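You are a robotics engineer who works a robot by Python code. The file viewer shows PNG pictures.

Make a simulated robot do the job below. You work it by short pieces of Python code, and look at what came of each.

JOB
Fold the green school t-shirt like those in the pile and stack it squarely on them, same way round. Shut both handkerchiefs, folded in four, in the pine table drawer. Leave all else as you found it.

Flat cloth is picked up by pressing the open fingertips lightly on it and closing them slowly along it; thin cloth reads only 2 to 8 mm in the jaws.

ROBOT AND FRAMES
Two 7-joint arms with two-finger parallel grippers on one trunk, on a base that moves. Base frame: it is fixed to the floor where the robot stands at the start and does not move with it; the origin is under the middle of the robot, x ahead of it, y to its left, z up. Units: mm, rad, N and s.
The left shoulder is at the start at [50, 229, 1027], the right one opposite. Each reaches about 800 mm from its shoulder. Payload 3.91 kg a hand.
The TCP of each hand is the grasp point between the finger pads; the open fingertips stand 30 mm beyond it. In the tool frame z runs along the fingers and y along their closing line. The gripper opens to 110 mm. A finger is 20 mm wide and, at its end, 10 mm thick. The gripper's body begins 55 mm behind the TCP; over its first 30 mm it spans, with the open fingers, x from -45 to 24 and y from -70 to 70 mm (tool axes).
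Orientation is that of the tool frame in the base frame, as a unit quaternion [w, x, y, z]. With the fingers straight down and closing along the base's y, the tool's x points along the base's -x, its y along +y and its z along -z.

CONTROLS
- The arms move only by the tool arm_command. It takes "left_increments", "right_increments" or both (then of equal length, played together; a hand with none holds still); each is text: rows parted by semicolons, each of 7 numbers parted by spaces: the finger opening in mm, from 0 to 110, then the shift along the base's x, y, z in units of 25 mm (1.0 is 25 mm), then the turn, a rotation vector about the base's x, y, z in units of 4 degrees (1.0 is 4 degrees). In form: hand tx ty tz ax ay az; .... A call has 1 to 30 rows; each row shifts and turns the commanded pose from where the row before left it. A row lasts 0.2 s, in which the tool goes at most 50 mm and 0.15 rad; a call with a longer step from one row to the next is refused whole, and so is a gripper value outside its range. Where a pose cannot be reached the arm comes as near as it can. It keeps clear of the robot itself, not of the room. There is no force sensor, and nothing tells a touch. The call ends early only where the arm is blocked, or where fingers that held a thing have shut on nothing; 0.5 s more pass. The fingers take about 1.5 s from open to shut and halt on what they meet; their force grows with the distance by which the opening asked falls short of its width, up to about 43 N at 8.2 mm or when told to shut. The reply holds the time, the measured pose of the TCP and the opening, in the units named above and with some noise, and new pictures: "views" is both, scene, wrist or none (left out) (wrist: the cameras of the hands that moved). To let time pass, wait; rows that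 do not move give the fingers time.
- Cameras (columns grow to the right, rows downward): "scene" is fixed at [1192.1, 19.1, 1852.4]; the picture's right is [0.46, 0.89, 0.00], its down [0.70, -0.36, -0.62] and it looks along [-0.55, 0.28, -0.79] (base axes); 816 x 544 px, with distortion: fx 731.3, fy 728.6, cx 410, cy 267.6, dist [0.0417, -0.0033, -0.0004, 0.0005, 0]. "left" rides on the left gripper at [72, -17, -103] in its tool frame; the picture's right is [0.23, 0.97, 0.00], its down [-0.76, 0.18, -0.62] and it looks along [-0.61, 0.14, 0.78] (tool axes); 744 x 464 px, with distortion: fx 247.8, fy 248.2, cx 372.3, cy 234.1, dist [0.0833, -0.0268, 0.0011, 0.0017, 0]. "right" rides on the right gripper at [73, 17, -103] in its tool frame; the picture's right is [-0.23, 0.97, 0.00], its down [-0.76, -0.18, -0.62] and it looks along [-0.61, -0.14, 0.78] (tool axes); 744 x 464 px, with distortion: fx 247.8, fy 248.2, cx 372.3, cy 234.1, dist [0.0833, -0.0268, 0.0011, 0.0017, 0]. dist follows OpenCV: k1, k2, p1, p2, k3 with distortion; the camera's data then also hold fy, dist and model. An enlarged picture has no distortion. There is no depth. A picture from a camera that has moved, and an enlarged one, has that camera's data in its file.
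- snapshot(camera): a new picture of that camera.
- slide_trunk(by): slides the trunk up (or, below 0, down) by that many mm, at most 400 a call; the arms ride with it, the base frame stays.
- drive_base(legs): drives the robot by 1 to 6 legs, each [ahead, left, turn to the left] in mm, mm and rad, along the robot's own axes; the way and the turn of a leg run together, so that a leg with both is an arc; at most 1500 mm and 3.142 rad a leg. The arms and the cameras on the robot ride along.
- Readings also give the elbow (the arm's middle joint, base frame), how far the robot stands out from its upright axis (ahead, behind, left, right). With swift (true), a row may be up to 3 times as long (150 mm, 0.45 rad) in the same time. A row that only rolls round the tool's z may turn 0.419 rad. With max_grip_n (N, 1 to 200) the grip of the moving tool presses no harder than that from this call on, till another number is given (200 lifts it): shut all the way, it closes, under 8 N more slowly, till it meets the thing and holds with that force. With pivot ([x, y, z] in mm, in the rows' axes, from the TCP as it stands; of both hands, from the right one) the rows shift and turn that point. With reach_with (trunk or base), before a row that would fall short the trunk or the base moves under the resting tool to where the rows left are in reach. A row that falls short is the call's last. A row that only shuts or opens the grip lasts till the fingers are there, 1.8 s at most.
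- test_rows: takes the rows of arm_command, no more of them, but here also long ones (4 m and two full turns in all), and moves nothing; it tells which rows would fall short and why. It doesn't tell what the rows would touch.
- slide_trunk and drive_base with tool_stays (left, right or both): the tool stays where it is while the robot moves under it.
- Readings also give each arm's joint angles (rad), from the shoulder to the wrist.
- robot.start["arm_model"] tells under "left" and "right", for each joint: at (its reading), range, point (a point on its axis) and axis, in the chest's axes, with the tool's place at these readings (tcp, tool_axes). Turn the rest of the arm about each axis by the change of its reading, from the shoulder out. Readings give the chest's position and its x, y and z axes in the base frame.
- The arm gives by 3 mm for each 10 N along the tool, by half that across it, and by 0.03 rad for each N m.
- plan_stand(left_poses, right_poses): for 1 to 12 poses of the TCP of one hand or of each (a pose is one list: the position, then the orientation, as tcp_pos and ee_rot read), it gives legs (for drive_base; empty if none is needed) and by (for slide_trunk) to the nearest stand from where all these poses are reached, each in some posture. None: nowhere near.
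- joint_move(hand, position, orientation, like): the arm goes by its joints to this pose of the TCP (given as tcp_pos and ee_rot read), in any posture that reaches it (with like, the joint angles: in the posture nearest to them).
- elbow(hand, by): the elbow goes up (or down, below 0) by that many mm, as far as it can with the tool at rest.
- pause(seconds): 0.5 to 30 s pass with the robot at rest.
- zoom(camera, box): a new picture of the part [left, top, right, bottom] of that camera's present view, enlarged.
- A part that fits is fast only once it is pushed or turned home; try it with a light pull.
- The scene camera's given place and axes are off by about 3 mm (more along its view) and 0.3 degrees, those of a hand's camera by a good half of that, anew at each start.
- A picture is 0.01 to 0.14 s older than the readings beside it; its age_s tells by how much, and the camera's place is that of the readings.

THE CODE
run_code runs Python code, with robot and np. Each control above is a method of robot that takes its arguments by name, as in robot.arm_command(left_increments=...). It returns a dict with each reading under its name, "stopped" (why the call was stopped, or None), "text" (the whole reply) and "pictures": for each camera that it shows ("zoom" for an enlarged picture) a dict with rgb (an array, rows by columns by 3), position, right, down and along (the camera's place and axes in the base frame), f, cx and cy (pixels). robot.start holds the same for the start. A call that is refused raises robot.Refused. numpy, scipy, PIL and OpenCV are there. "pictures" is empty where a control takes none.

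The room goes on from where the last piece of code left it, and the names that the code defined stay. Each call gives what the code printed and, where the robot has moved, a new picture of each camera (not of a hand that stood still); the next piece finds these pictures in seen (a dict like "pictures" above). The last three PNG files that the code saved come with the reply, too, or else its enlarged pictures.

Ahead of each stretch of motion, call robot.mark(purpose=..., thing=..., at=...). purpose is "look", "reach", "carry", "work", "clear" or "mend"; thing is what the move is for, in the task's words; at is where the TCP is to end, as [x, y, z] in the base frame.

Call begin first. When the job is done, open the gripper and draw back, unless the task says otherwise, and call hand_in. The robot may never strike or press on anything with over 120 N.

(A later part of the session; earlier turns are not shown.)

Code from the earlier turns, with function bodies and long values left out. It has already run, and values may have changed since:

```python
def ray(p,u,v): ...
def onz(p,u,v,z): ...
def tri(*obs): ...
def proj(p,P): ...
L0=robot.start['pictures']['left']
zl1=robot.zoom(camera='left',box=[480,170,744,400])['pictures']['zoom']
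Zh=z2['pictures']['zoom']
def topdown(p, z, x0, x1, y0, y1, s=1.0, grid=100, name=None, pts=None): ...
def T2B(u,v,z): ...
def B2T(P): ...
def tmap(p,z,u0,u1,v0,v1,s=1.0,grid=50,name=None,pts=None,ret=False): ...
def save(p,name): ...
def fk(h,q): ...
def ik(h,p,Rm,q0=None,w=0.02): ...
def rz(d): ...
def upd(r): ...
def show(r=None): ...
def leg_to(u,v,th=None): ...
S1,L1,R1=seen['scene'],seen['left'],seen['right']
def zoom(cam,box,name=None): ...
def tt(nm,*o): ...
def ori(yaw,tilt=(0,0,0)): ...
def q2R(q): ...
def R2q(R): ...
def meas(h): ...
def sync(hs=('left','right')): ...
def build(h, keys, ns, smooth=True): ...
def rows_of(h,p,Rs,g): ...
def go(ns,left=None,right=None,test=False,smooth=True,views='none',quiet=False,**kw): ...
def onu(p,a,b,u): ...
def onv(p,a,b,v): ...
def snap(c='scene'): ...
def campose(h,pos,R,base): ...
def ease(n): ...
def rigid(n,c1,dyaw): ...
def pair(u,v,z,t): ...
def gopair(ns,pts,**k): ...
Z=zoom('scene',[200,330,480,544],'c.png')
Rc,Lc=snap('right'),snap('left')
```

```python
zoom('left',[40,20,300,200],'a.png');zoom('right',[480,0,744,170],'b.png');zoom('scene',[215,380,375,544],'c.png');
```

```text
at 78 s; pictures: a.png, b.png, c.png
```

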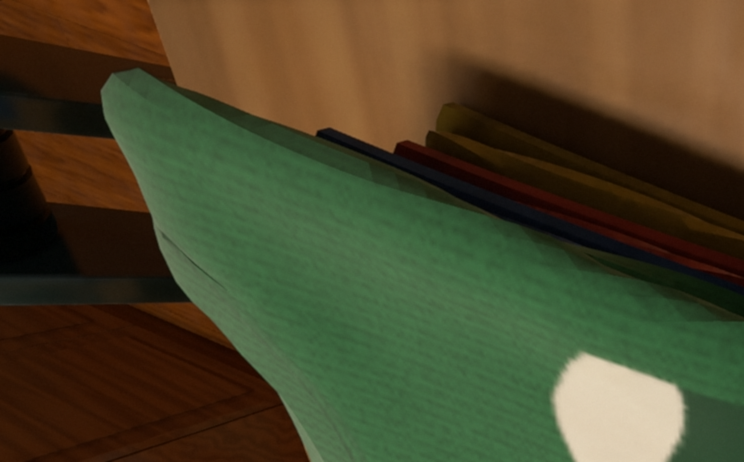

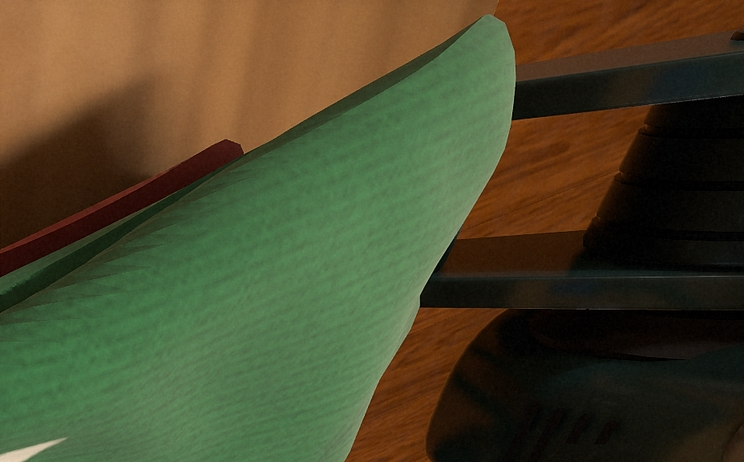

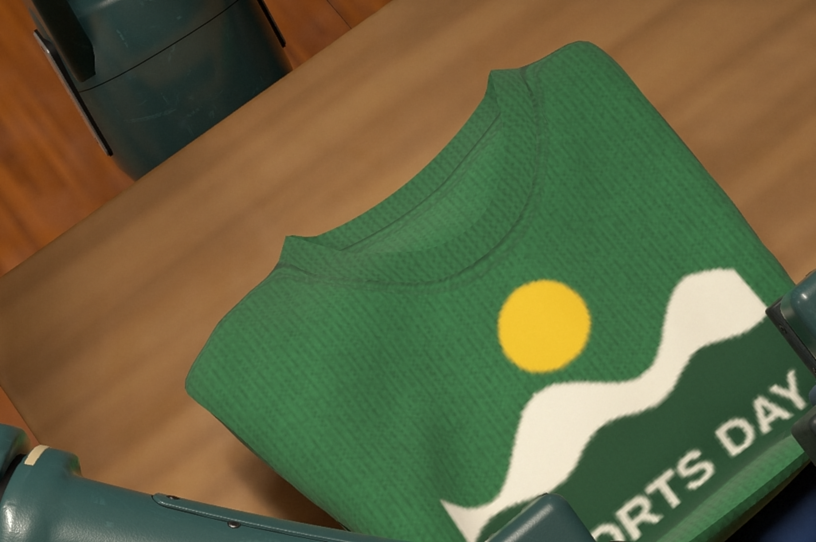

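```python
gopair([2],[(329,177,871,20)])
robot.mark(purpose='clear',thing='green school t-shirt',at=T2B(335,260,950).tolist())
a,b=pair(338,177,905,16);c,d=pair(335,177,960,8)
Lk=[(None,None,30),(a[0],a[1],34),(c[0]+np.array([0,25,0]),c[1],34)];Rk=[(None,None,30),(b[0],b[1],34),(d[0]+np.array([0,-15,0]),d[1],34)]
go([3,4,4],Lk,Rk)
Z=zoom('scene',[200,330,480,544],'c.png');
```

```text
left [328.18 252.14 876.2 ] err [-1.82 -0.36  3.7 ] rot [-0.18  0.53  0.03] w 8.0 t 78.9
right [327.26 102.61 871.7 ] err [-0.74  1.11  2.2 ] rot [0.21 0.24 0.13] w 8.4 t 78.9
left [336.43 276.59 960.3 ] err [ 0.43 -0.91 -1.2 ] rot [ 0.13 -0.01  0.05] w 33.1 t 87.4
right [334.27  86.42 957.1 ] err [ 0.27 -0.08 -1.4 ] rot [0.   0.16 0.22] w 33.4 t 87.4
at 87 s; pictures: scene, right, left, c.png
```

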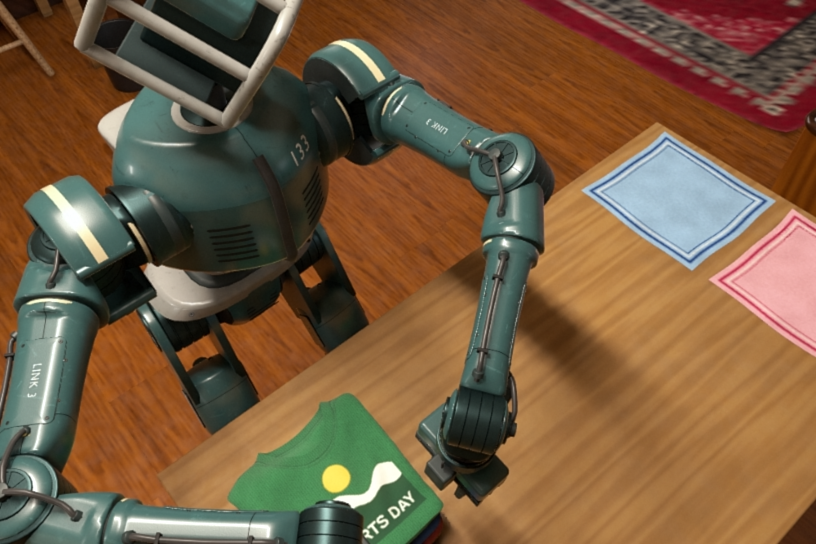

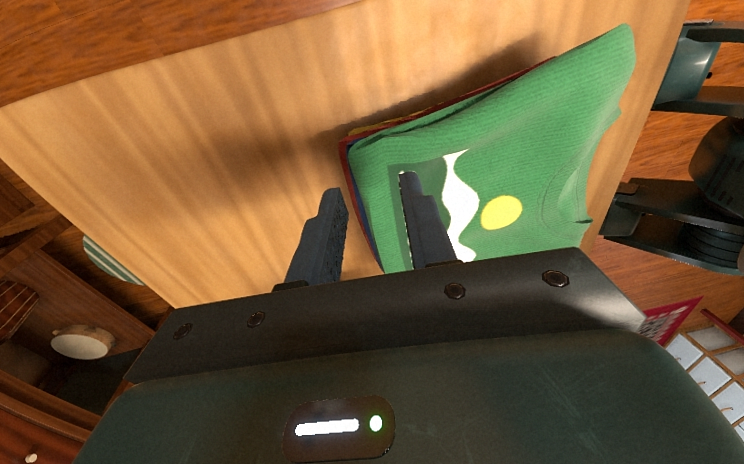

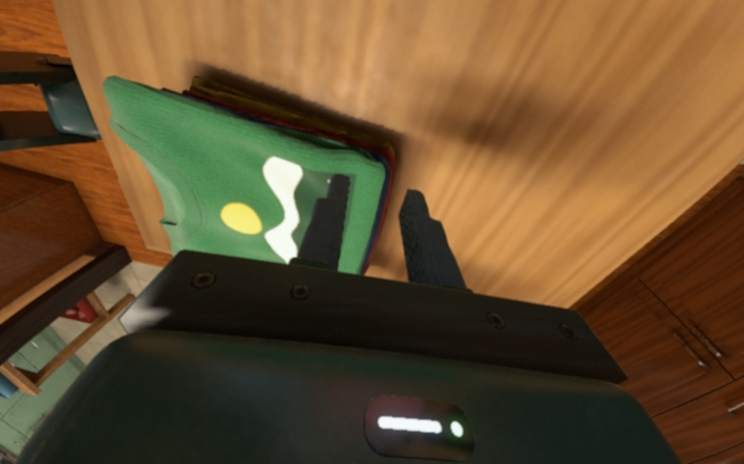

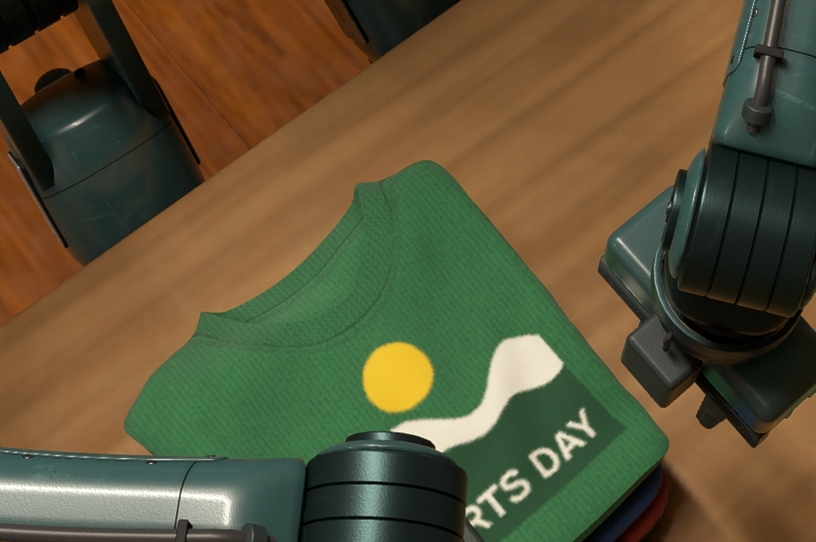

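```python
show()
Rc,Lc=snap('right'),snap('left');Z=zoom('scene',[200,330,480,544])
tt('sun',(Z,398,377),(Rc,501,212),(Lc,241,218))
tt('shL',(Z,432,161),(Lc,108,77))
tt('shR',(Z,125,428),(Rc,628,24))
tt('colR',(Z,202,312),(Lc,161,222))
tt('colL',(Z,357,183),(Rc,591,220))
tt('print L',(Z,623,428),(Lc,355,174))
tt('fold L',(Z,667,440),(Lc,385,168))
tmap(Rc,850,60,400,30,340,2.4,name='a.png');tmap(Lc,850,60,400,30,340,2.4,name='b.png');zoom('right',[320,10,660,280],'c.png');
```

```text
t 87.4 stopped None base [390.7, 123.8, 0.245] T [-169.44  289.74] chest z 1151.7
left [336.43 276.59 960.3 ] w 33.1 q [ 1.84  0.   -2.05  1.11  2.15 -1.37 -0.63] elb [ 183.    505.35 1223.8 ]
right [334.27  86.42 957.1 ] w 33.4 q [ 1.54  0.69 -1.54  1.49  1.65 -1.67 -0.76] elb [ 140.25 -117.95 1143.8 ]
sun [214.63 178.68 869.81] [6.3 3.9 3.5]
shL [129.28 277.11 873.65] [1. 1.]
shR [147.28  51.66 872.32] [1.7 1.7]
colR [108.44 124.73 852.97] [2. 2.]
colL [ 98.88 238.37 850.33] [2.9 2.9]
print L [317.61 256.15 866.1 ] [3.8 3.8]
fold L [339.75 269.02 867.61] [2.6 2.6]
at 87 s; pictures: a.png, b.png, c.png
```

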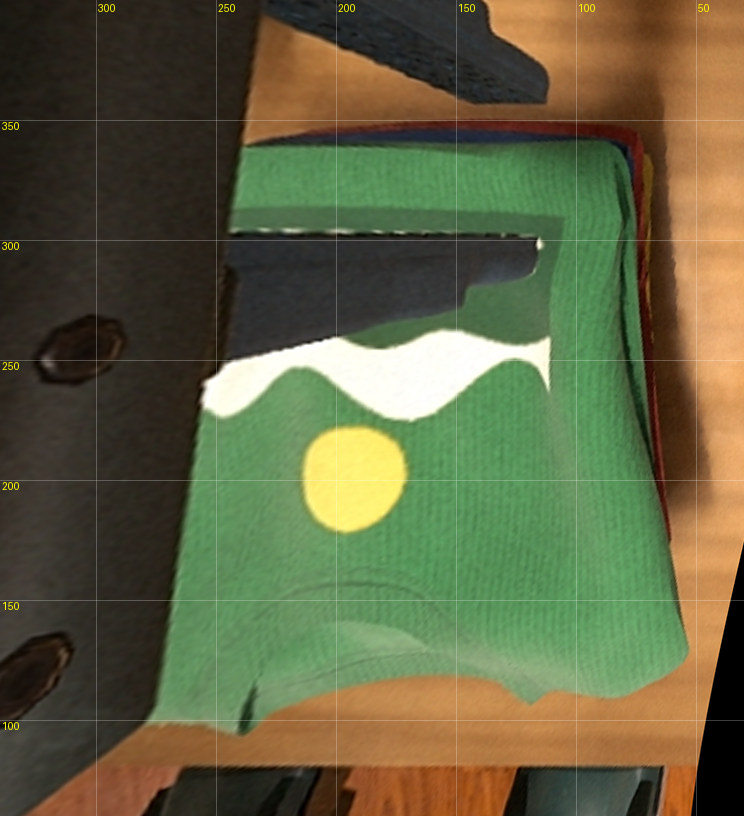

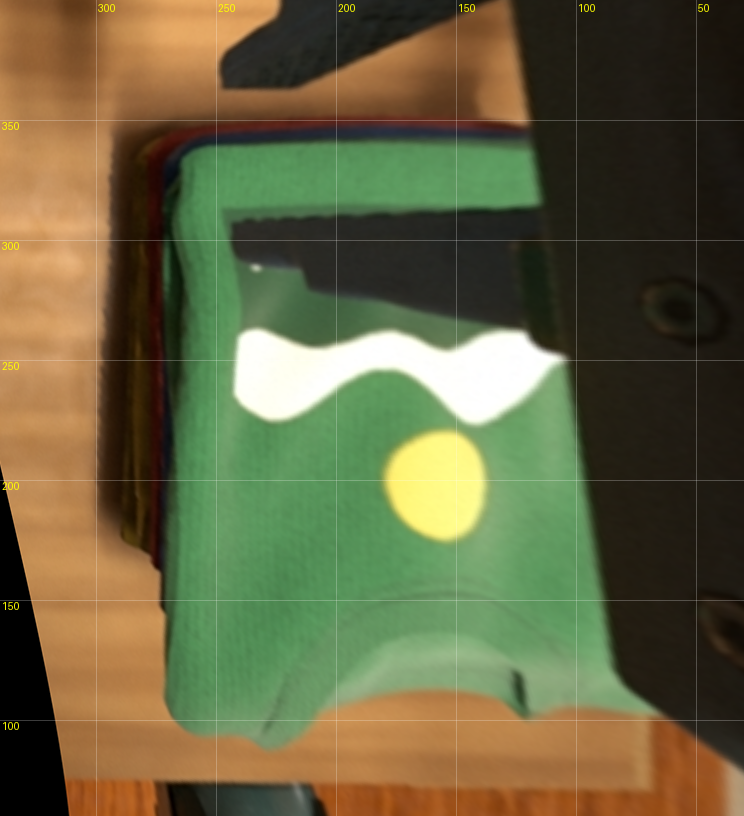

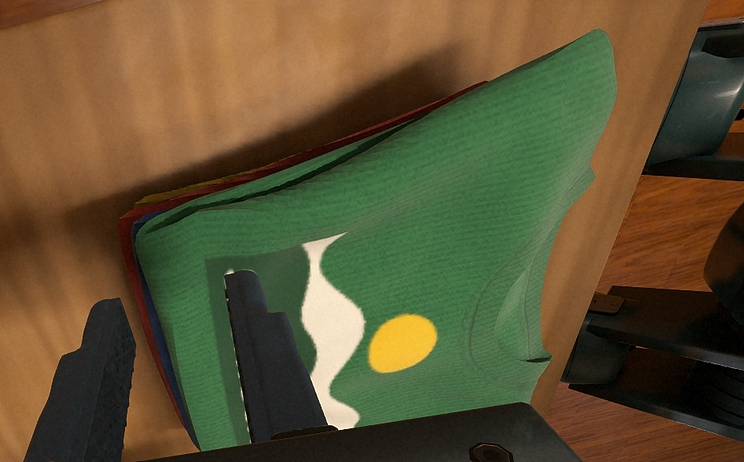

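```python
sync()
robot.mark(purpose='reach',thing='green school t-shirt',at=T2B(162,28,874).tolist())
Lk=[((215,303,940),ori(-90),34),((162,303,876),None,34)];Rk=[((215,30,938),ori(90),34),((165,27,874),None,34)]
go([6,6],Lk,Rk,test=True)
go([6,6],Lk,Rk)
zoom('right',[230,80,560,290],'a.png');zoom('left',[210,80,540,290],'b.png');
```

```text
every row is in reach
left [161.27 303.53 877.5 ] err [-0.73  0.53  1.5 ] rot [-0.    0.    0.11] w 33.1 t 90.9
right [164.25  27.47 875.2 ] err [-0.75  0.47  1.2 ] rot [ 0.32 -0.04 -0.14] w 33.4 t 90.9
at 91 s; pictures: scene, right, left, a.png, b.png
```

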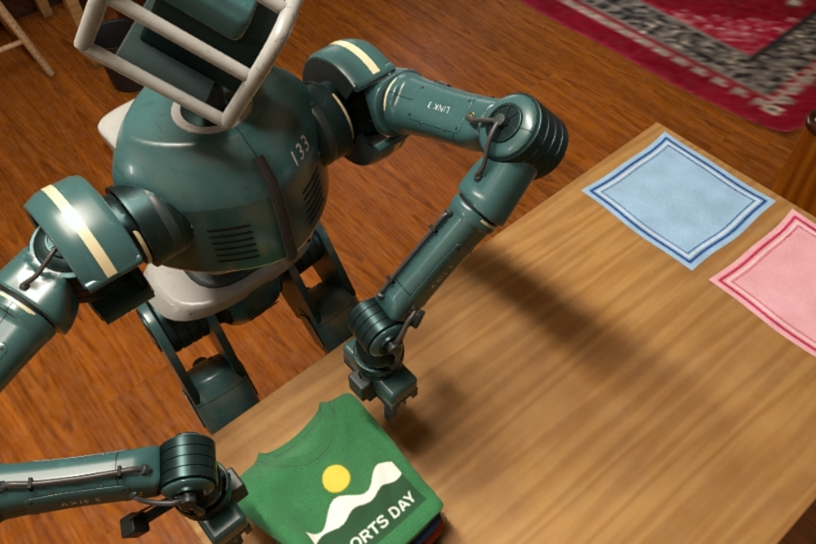

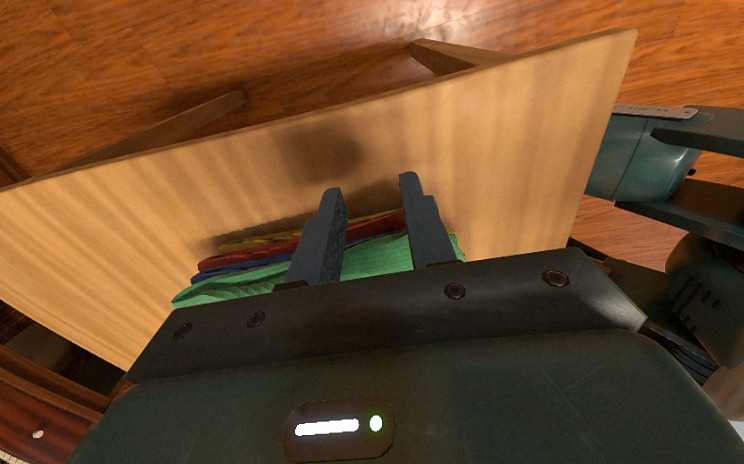

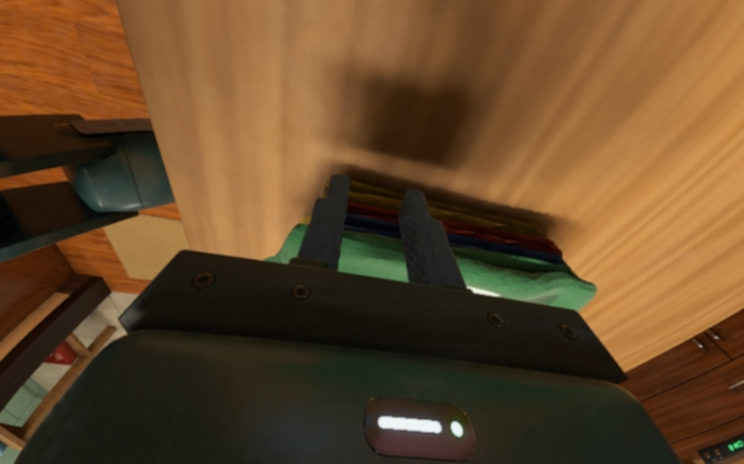

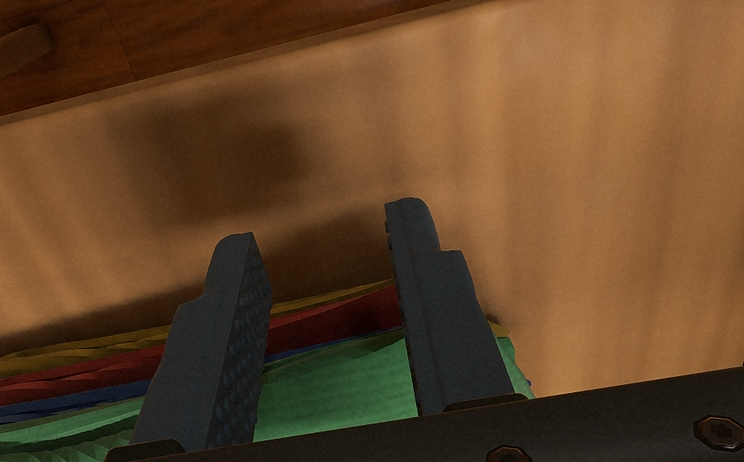

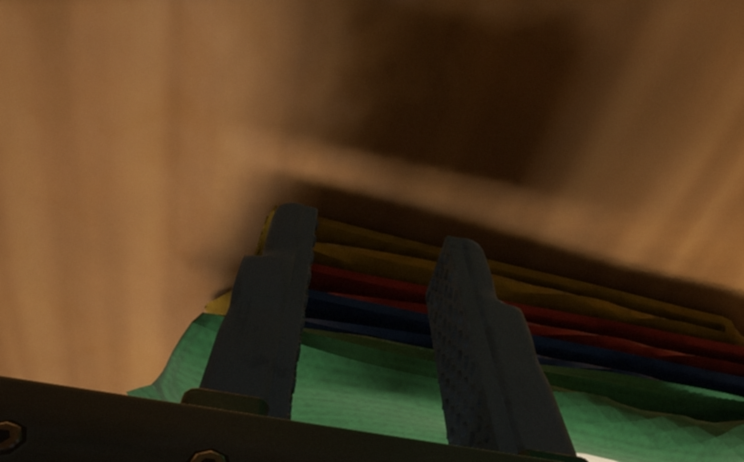

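```python
robot.mark(purpose='work',thing='green school t-shirt',at=T2B(165,82,874).tolist())
go([9],[((162,279,876),)],[((165,82,874),)])
Z=zoom('scene',[200,330,480,544],'c.png');zoom('right',[130,100,560,320],'a.png');
```

```text
left [161.51 279.3  876.8 ] err [-0.49  0.3   0.8 ] rot [-0.    0.    0.11] w 33.1 t 93.0
right [165.01  81.9  875.9 ] err [ 0.01 -0.1   1.9 ] rot [ 0.23 -0.11 -0.14] w 33.4 t 93.0
at 93 s; pictures: scene, right, left, c.png, a.png
```

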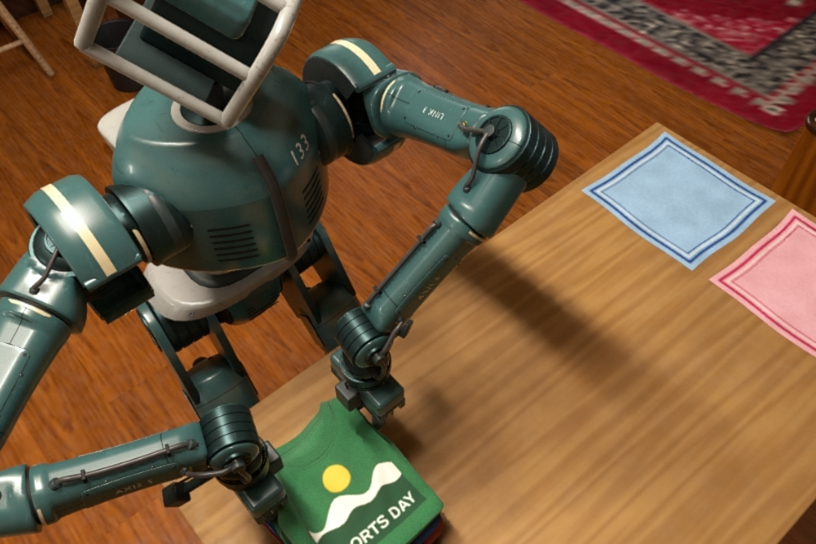

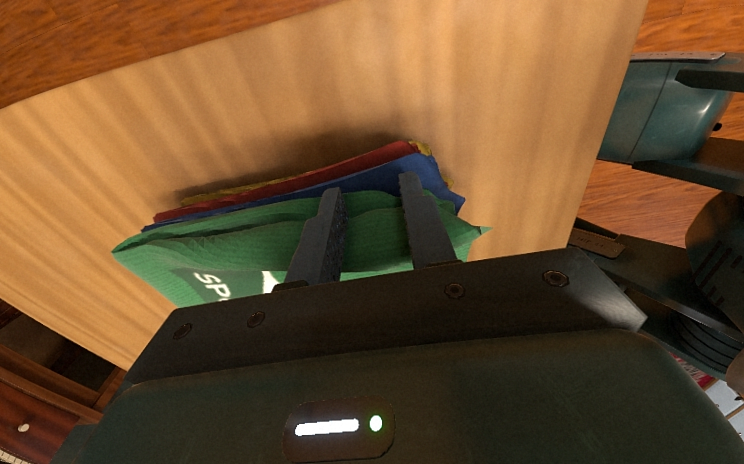

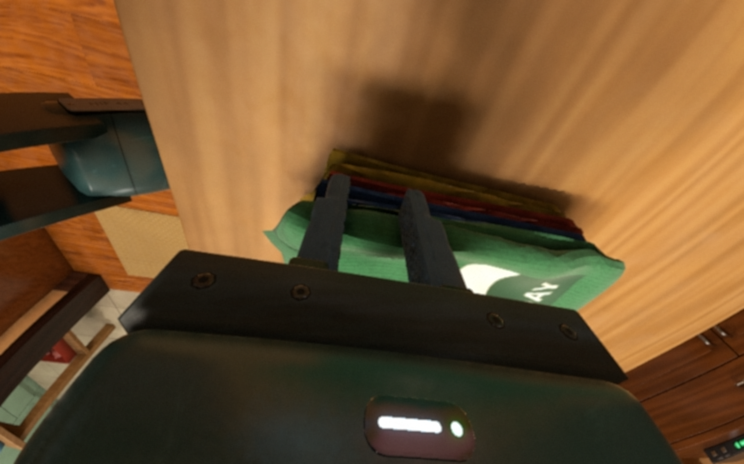

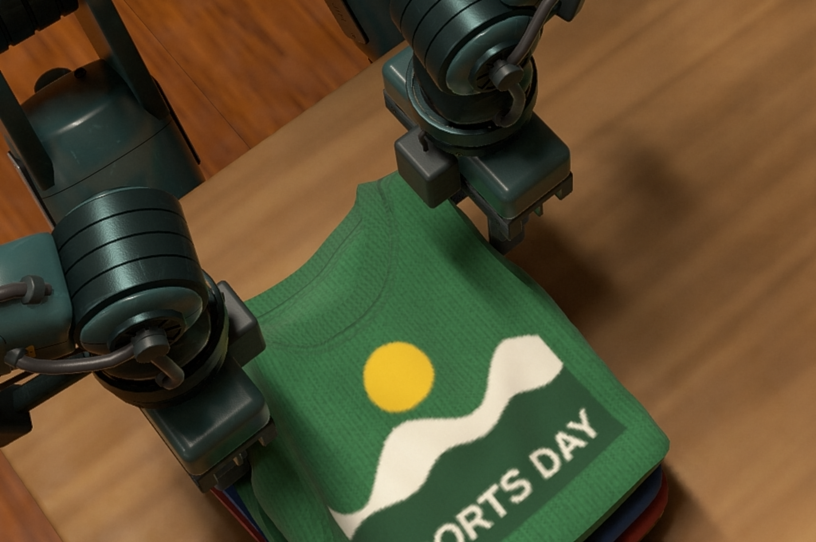

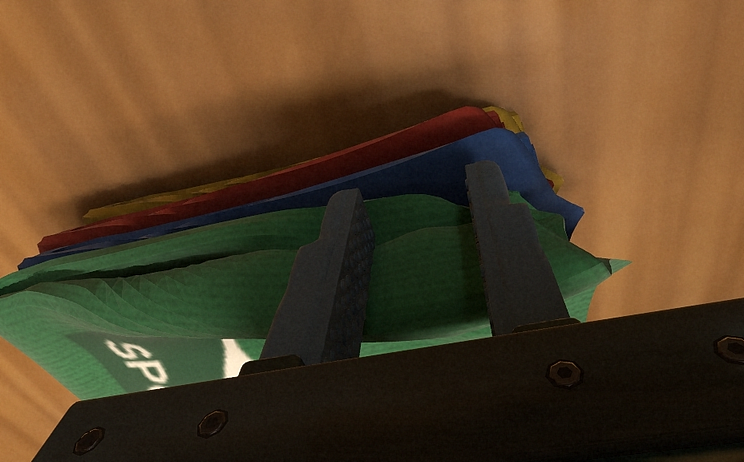

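```python
robot.mark(purpose='clear',thing='green school t-shirt',at=T2B(150,25,960).tolist())
go([5,5],[((162,305,882),),((150,330,965),)],[((165,42,878),),((150,25,963),)])
Z=zoom('scene',[200,330,480,544],'c.png');zoom('right',[130,100,560,320],'a.png');
```

```text
left [149.54 330.42 966.6 ] err [-0.46  0.42  1.6 ] rot [-0.    0.    0.11] w 33.1 t 95.5
right [150.04  24.82 964.4 ] err [ 0.04 -0.18  1.4 ] rot [ 0.07 -0.09 -0.05] w 33.4 t 95.5
at 95 s; pictures: scene, right, left, c.png, a.png
```

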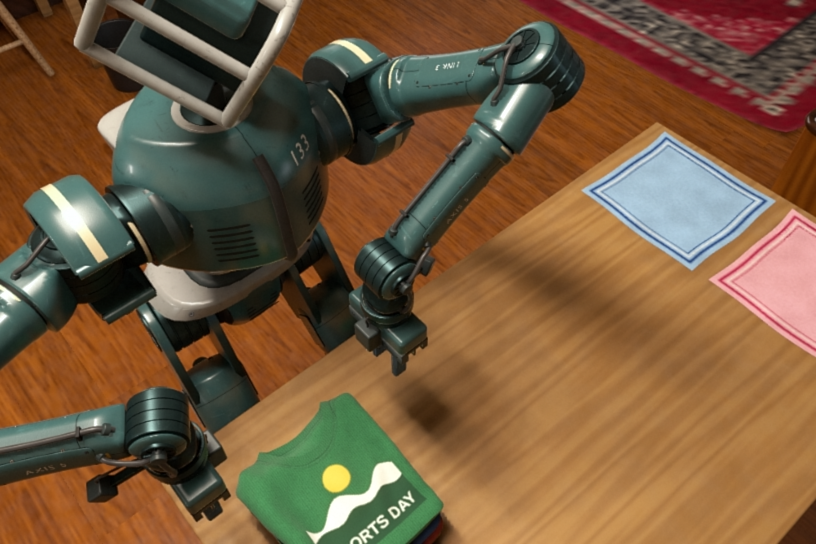

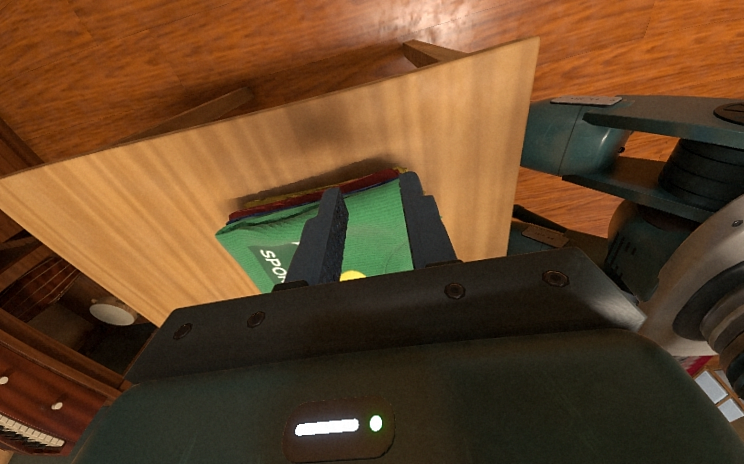

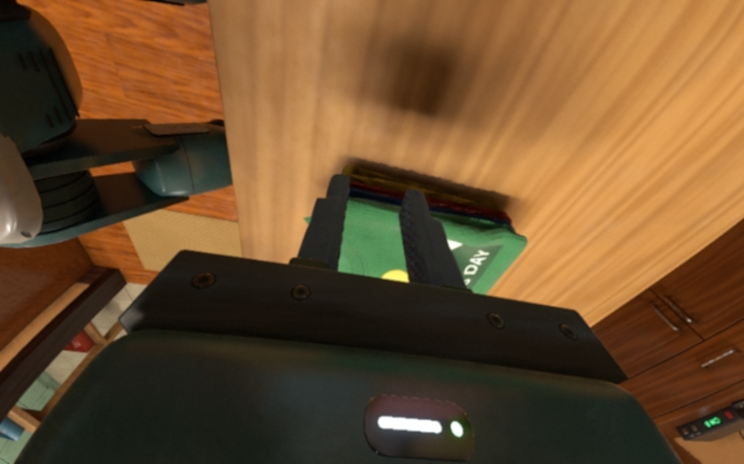

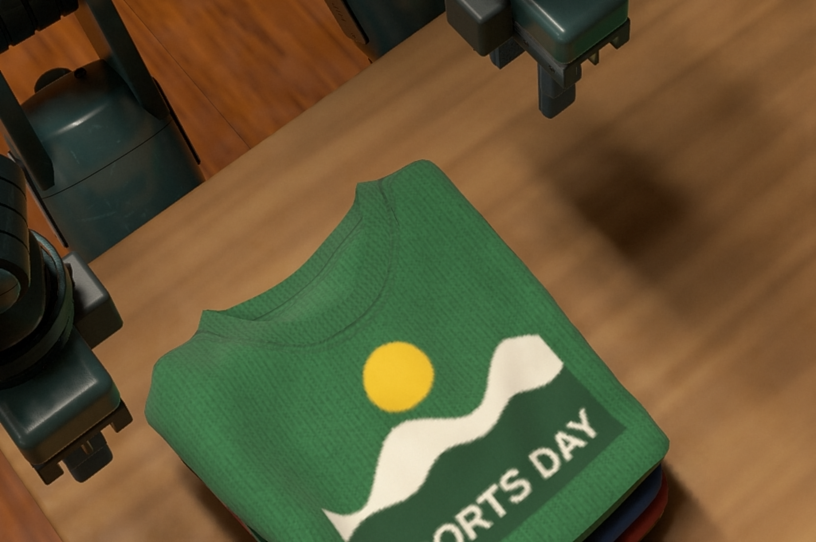

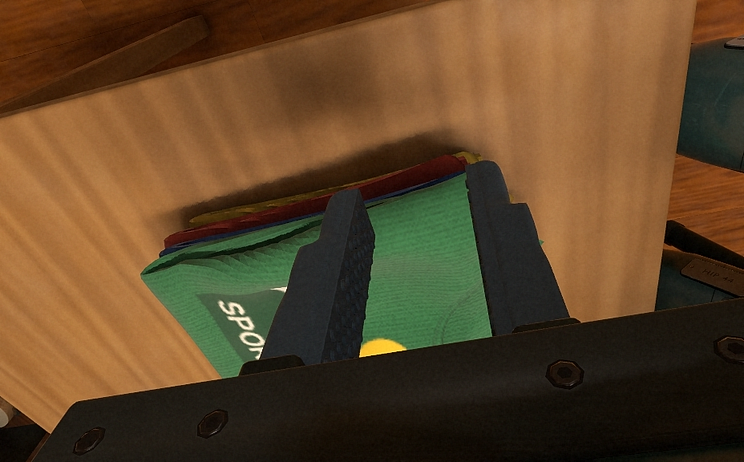

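```python
tmap(Z,866,60,400,30,340,2.2,name='a.png',pts=[(222,175),(108,118),(108,223),(130,75),(130,272),(348,272)]);
print('post bases',B2T(onz(zl1,334,96,689)),B2T(onz(zl1,461,96,689)))
uf=(B2T(onz(zl1,334,96,689))[0]+B2T(onz(zl1,461,96,689))[0])/2
for a,b in ((163,67),(545,64),(216,135),(675,133)): print('front',onu(zl1,a,b,uf))
print('table edge underside',onu(zl1,400,136,0),onu(zl1,400,150,0))
print('leg foot',B2T(onz(L0,543,128,0)),B2T(onz(L0,254,130,0)))
tt('bed corner',(Zh,770,48),(L1,630,122));tt('bed rail',(Zh,768,35),(L1,715,148))
print('blue',[B2T(onz(Zh,a,b,773))[:2] for a,b in((340,175),(499,62),(709,196),(552,330))])
print('pink',[B2T(onz(Zh,a,b,773))[:2] for a,b in((584,347),(742,211))])
tmap(Zh,773,0,560,900,1260,1.8,name='b.png');
```

```text
post bases [ -2.82 912.39 689.  ] [  -1.18 1031.34  689.  ]
front [ -2.   775.56 632.86]
front [  -2.   1160.23  635.74]
front [ -2.   776.31 743.86]
front [  -2.   1160.26  747.64]
table edge underside [  0.   932.79 745.38] [ -0.   919.08 763.54]
leg foot [  40.32 1192.83    0.  ] [25.31 11.95  0.  ]
bed corner [ 107.5  1639.53  549.43] [96.5 96.5]
bed rail [  71.62 2002.29  396.07] [3.2 3.2]
blue [array([ 27.99, 946.4 ]), array([  29.28, 1217.01]), array([ 299.79, 1213.19]), array([298.42, 942.85])]
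pink [array([330.78, 948.8 ]), array([ 333.84, 1220.19])]
at 95 s; pictures: a.png, b.png
```

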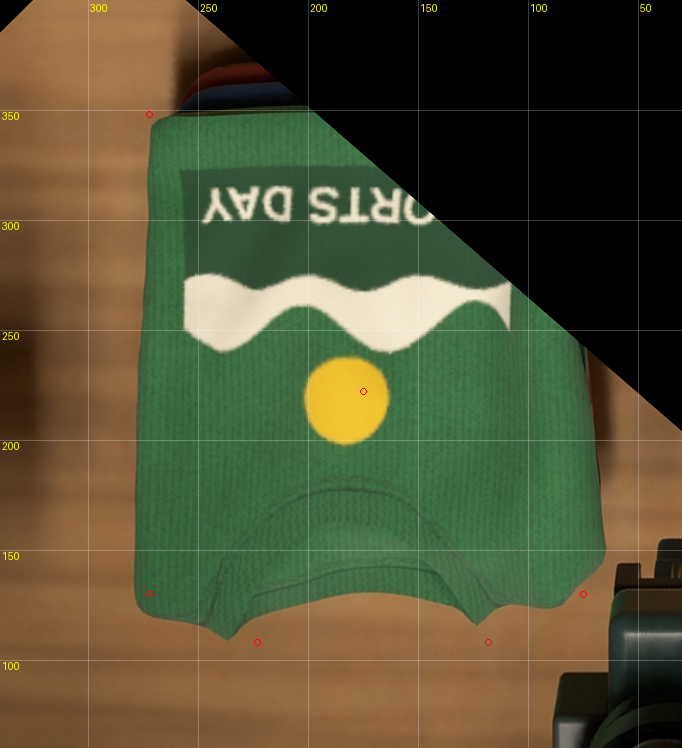

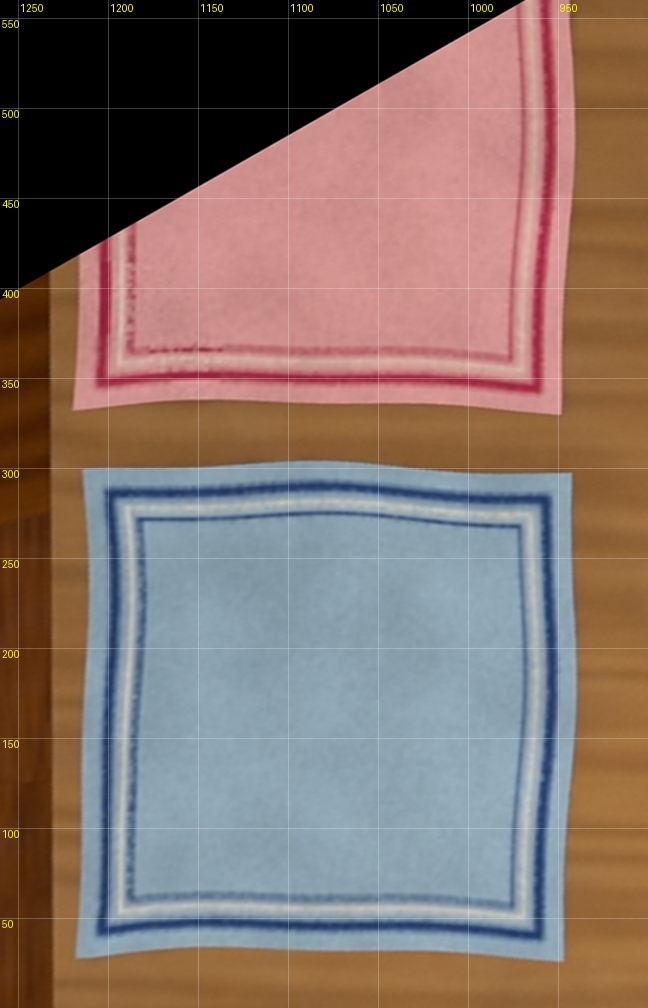

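```python
robot.mark(purpose='reach',thing='blue handkerchief',at=T2B(165,1196,806).tolist())
r=upd(robot.drive_base(legs=[leg_to(-188,918)]));sync();show()
Lk=[((166,1195,835),ori(-90),50)];Rk=[((162,960,833),ori(90),50)]
if not r['stopped']:
    go([11],Lk,Rk,test=True);go([11],Lk,Rk)
    Lc,Rc=snap('left'),snap('right')
    tmap(Lc,773,0,340,1100,1260,2.5,name='a.png',pts=[(141,1195),(191,1195)]);tmap(Rc,773,0,340,900,1060,2.5,name='b.png',pts=[(137,960),(187,960)]);
```

```text
t 105.6 stopped stopped in leg 1: the robot was blocked; the commanded pose is now the measured one base [283.2, 517.5, 0.244] T [-181.82  697.67] chest z 1152.8
left [135.71 737.05 966.6 ] w 33.1 q [ 2.17  0.26 -2.12  2.14  1.93 -0.98  0.03] elb [ 123.22  991.95 1316.1 ]
right [135.02 431.63 964.3 ] w 33.4 q [ 1.54  1.3  -1.53  2.37  1.57 -1.58 -0.49] elb [ -23.66  175.76 1150.  ]
at 106 s; pictures: scene, right, left
```

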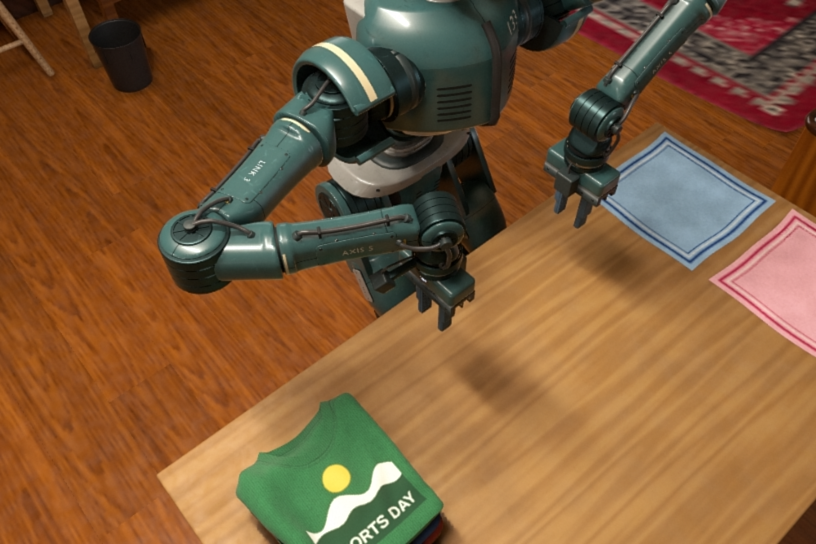

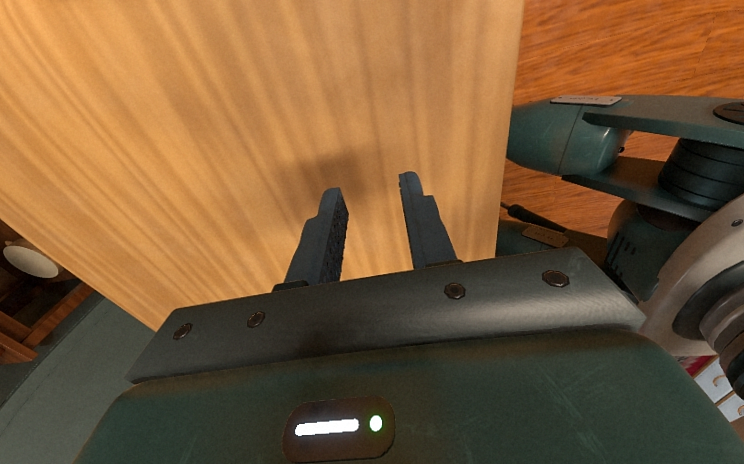

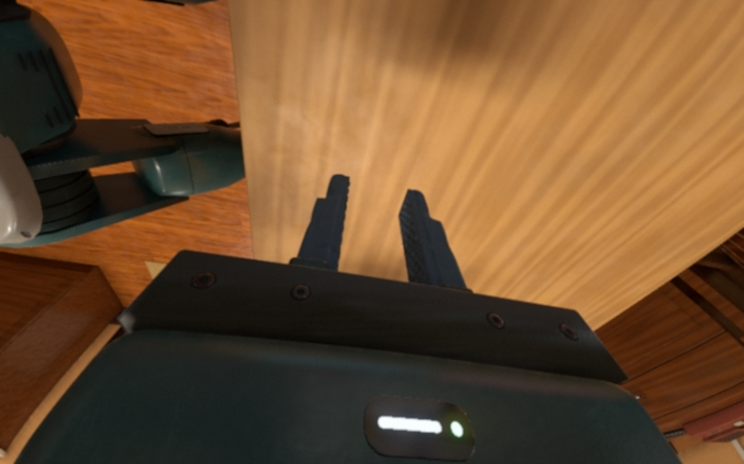

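```python
print(r['text'])
Z=zoom('scene',[310,120,600,330],'a.png');Lz=zoom('left',[0,60,280,300],'b.png');Rz=zoom('right',[470,60,744,300],'c.png')
```

```text
time: 105.6
left_tcp_pos: [582.7, 630.1, 966.6]
left_ee_rot: [0.001, 0.618, 0.786, 0.0]
left_gripper_width: 33.1
left_joint angles: [2.173, 0.26, -2.119, 2.14, 1.934, -0.984, 0.026]
left_elbow: [510.9, 875.0, 1316.1]
right_tcp_pos: [653.5, 333.0, 964.3]
right_ee_rot: [-0.001, 0.785, -0.62, 0.0]
right_gripper_width: 33.4
right_joint angles: [1.536, 1.299, -1.527, 2.374, 1.571, -1.581, -0.487]
right_elbow: [559.1, 47.1, 1150.0]
trunk travel left (down, up): [-373.0, 130.0]
robot x, y, heading: [283.2, 517.5, 0.244]
stands out: [380.0, 300.0, 360.0, 580.0]
chest position: [284.3, 516.6, 1152.8]
chest axes: [[0.9703, 0.2419, 0.0], [-0.2419, 0.9703, 0.0], [0.0, 0.0, 1.0]]
stopped in leg 1: the robot was blocked; the commanded pose is now the measured one
at 106 s; pictures: a.png, b.png, c.png
```

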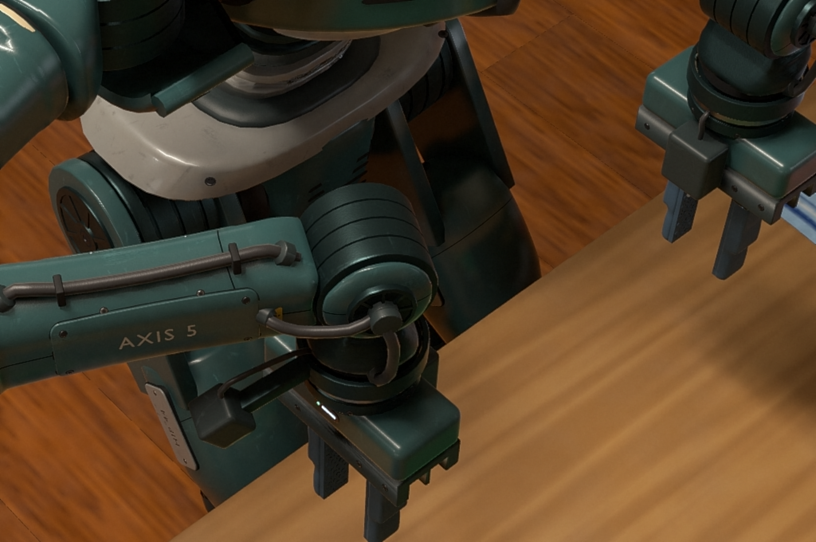

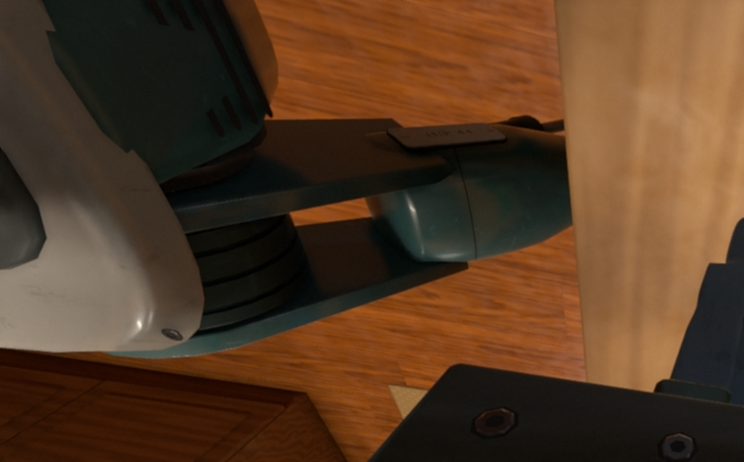

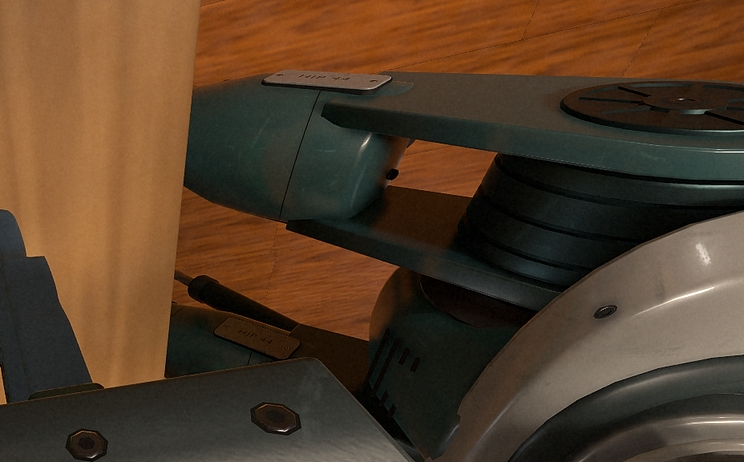

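```python
tt('L outer plate tip',(Z,513,186),(Lz,468,264));tt('L inner plate tip',(Z,441,243),(Lz,455,168))
print(onv(Rz,322,113,698-190),onv(Rz,287,226,698-75),onv(Lz,572,170,698+130),onv(Rz,188,140,698-130))
```

```text
L outer plate tip [ 15.86 696.54 923.63] [5.1 5.1]
L inner plate tip [-36.67 685.42 833.21] [2.9 2.9]
[-119.39  508.    716.79] [-145.85  623.    669.43] [ 135.59  828.   1109.54] [-97.45 568.   569.82]
at 106 s; pictures: none, as the robot has not moved
```

```python
tt('R outer plate tip',(Rz,322,113),(Lz,468,264));tt('R inner plate tip',(Rz,287,226),(Lz,455,168))
tt('hip disc',(Rz,681,101),(Z,75,222))
tt('plate screw',(Rz,374,83),(Z,153,394));tt('plate screw2',(Rz,279,76),(Z,189,459))
```

```text
R outer plate tip [-136.34  519.58  688.78] [1.6 1.6]
R inner plate tip [-130.25  609.7   687.93] [2.8 2.8]
hip disc [-289.25  531.27  760.72] [1.8 1.8]
plate screw [-136.94  489.25  728.76] [1.8 1.8]
plate screw2 [-91.5  482.04 701.51] [3.7 3.7]
at 106 s; pictures: none, as the robot has not moved
```

```python
robot.mark(purpose='mend',thing='blue handkerchief',at=T2B(165,1196,806).tolist())
l1=leg_to(-226,700);l2=[0.,262.,0.]
r=upd(robot.drive_base(legs=[l1,l2]));sync();show()
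```

```text
t 109.1 stopped None base [178.8, 763.1, 0.237] T [-225.85  960.88] chest z 1152.5
left [  90.35 1000.69  966.6 ] w 33.1 q [ 2.17  0.26 -2.12  2.14  1.93 -0.98  0.03] elb [  78.7  1255.69 1316.  ]
right [ 88.42 695.26 964.1 ] w 33.4 q [ 1.54  1.3  -1.53  2.37  1.57 -1.58 -0.49] elb [ -71.24  440.03 1149.9 ]
at 109 s; pictures: scene, right, left
```

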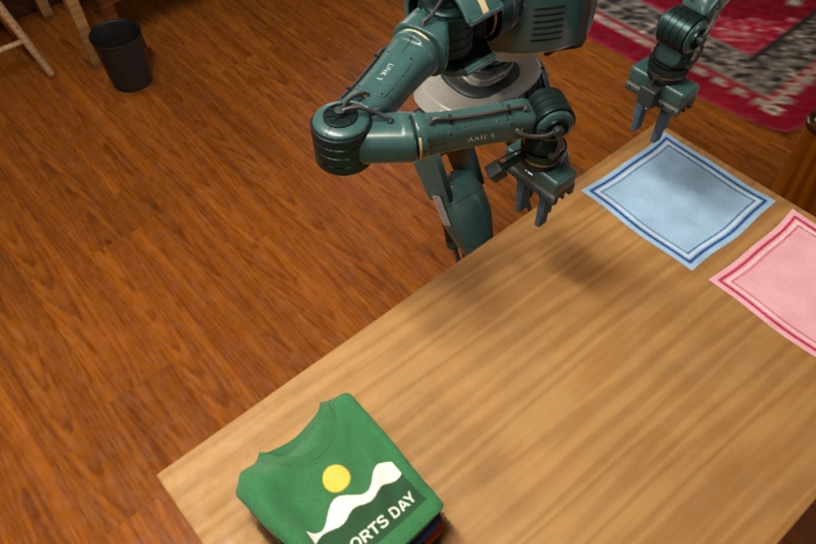

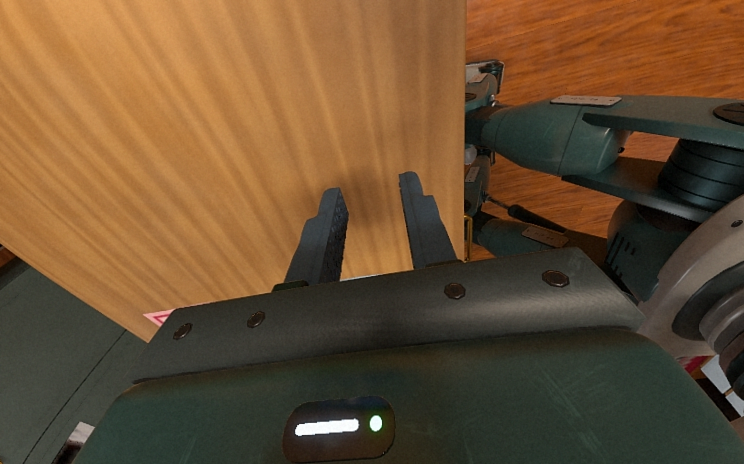

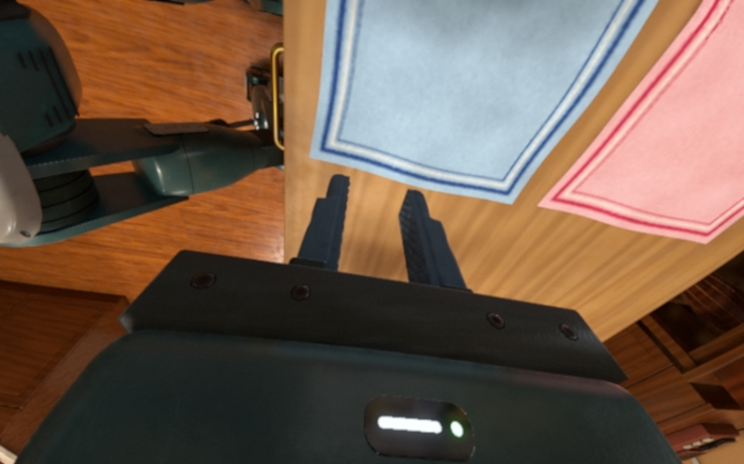

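```python
L3=snap('left');Hz=zoom('left',[240,20,340,170])
robot.mark(purpose='reach',thing='blue handkerchief',at=T2B(166,1195,806).tolist())
Lk=[((166,1195,835),ori(-90),50)];Rk=[((162,960,833),ori(90),50)]
go([11],Lk,Rk,test=True);go([11],Lk,Rk)
Lc,Rc=snap('left'),snap('right')
tmap(Lc,773,0,340,1100,1260,2.5,name='a.png',pts=[(141,1195),(191,1195)]);tmap(Rc,773,0,340,900,1060,2.5,name='b.png',pts=[(137,960),(187,960)]);
```

```text
every row is in reach
left [ 165.84 1195.53  835.2 ] err [-0.16  0.53  0.2 ] rot [-0.14  0.18 -0.14] w 50.0 t 111.8
right [161.86 960.64 833.3 ] err [-0.14  0.64  0.3 ] rot [-0.16  0.02 -0.05] w 48.5 t 111.8
at 112 s; pictures: scene, right, left, a.png, b.png
```

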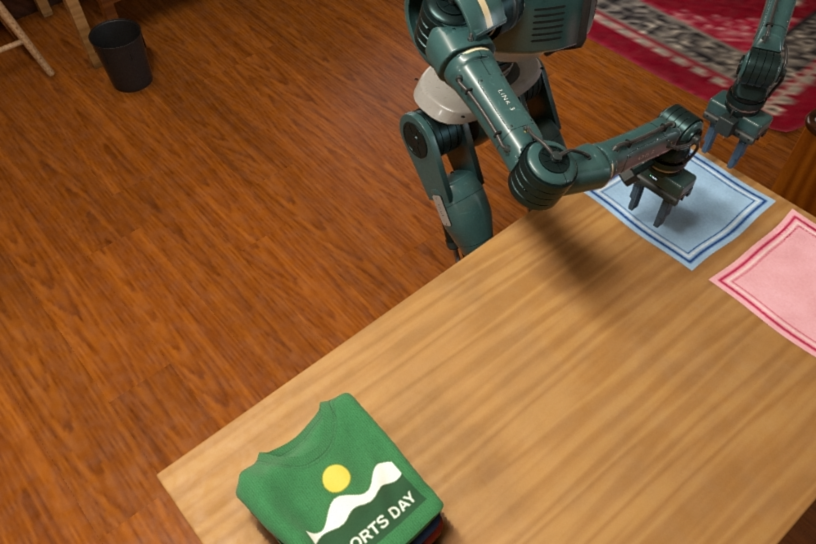

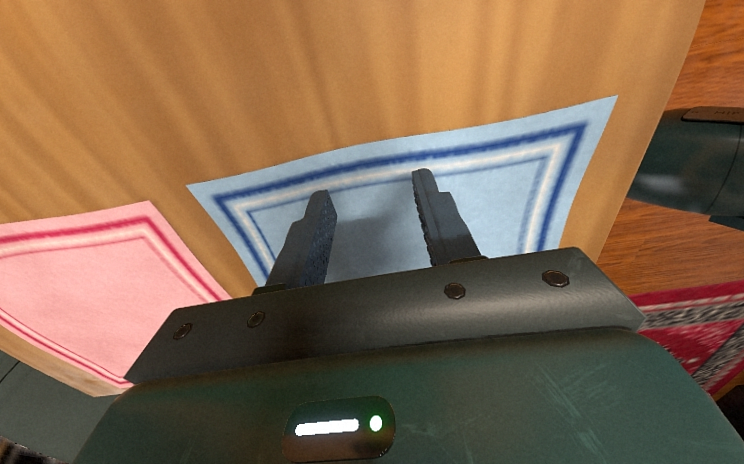

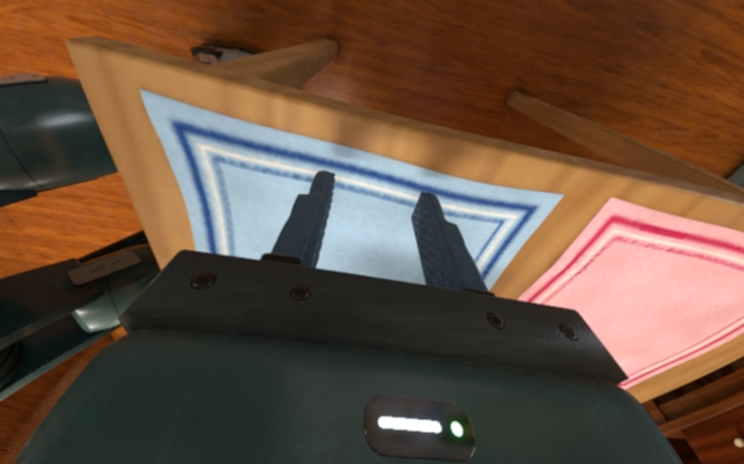

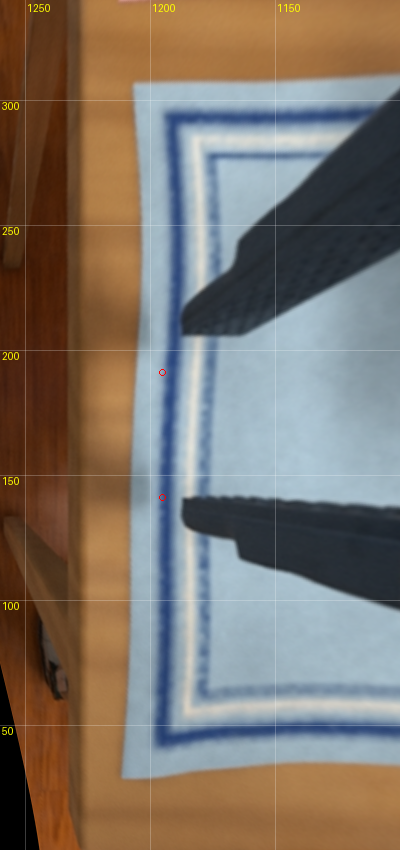

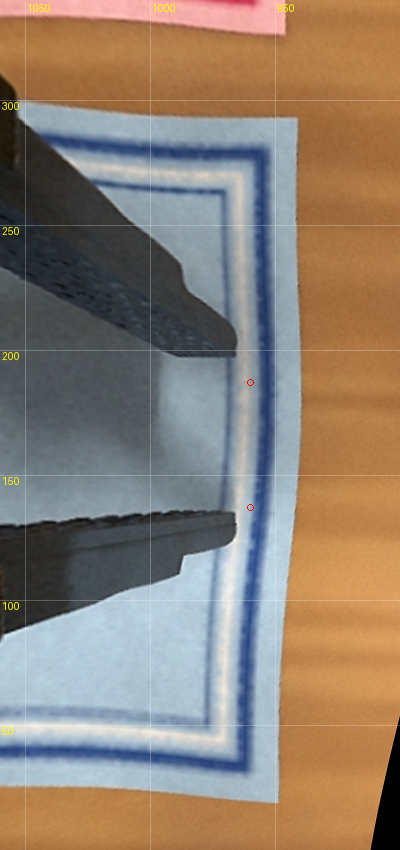

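```python
go([5],[((169,1191,804.5),)],[((158,960,802),)])
```

```text
left [ 168.88 1191.92  806.1 ] err [-0.12  0.92  1.6 ] rot [ 0.    0.   -0.05] w 50.0 t 113.1
right [157.74 961.02 803.7 ] err [-0.26  1.02  1.7 ] rot [-0.09 -0.07 -0.05] w 48.3 t 113.1
at 113 s; pictures: scene, right, left
```

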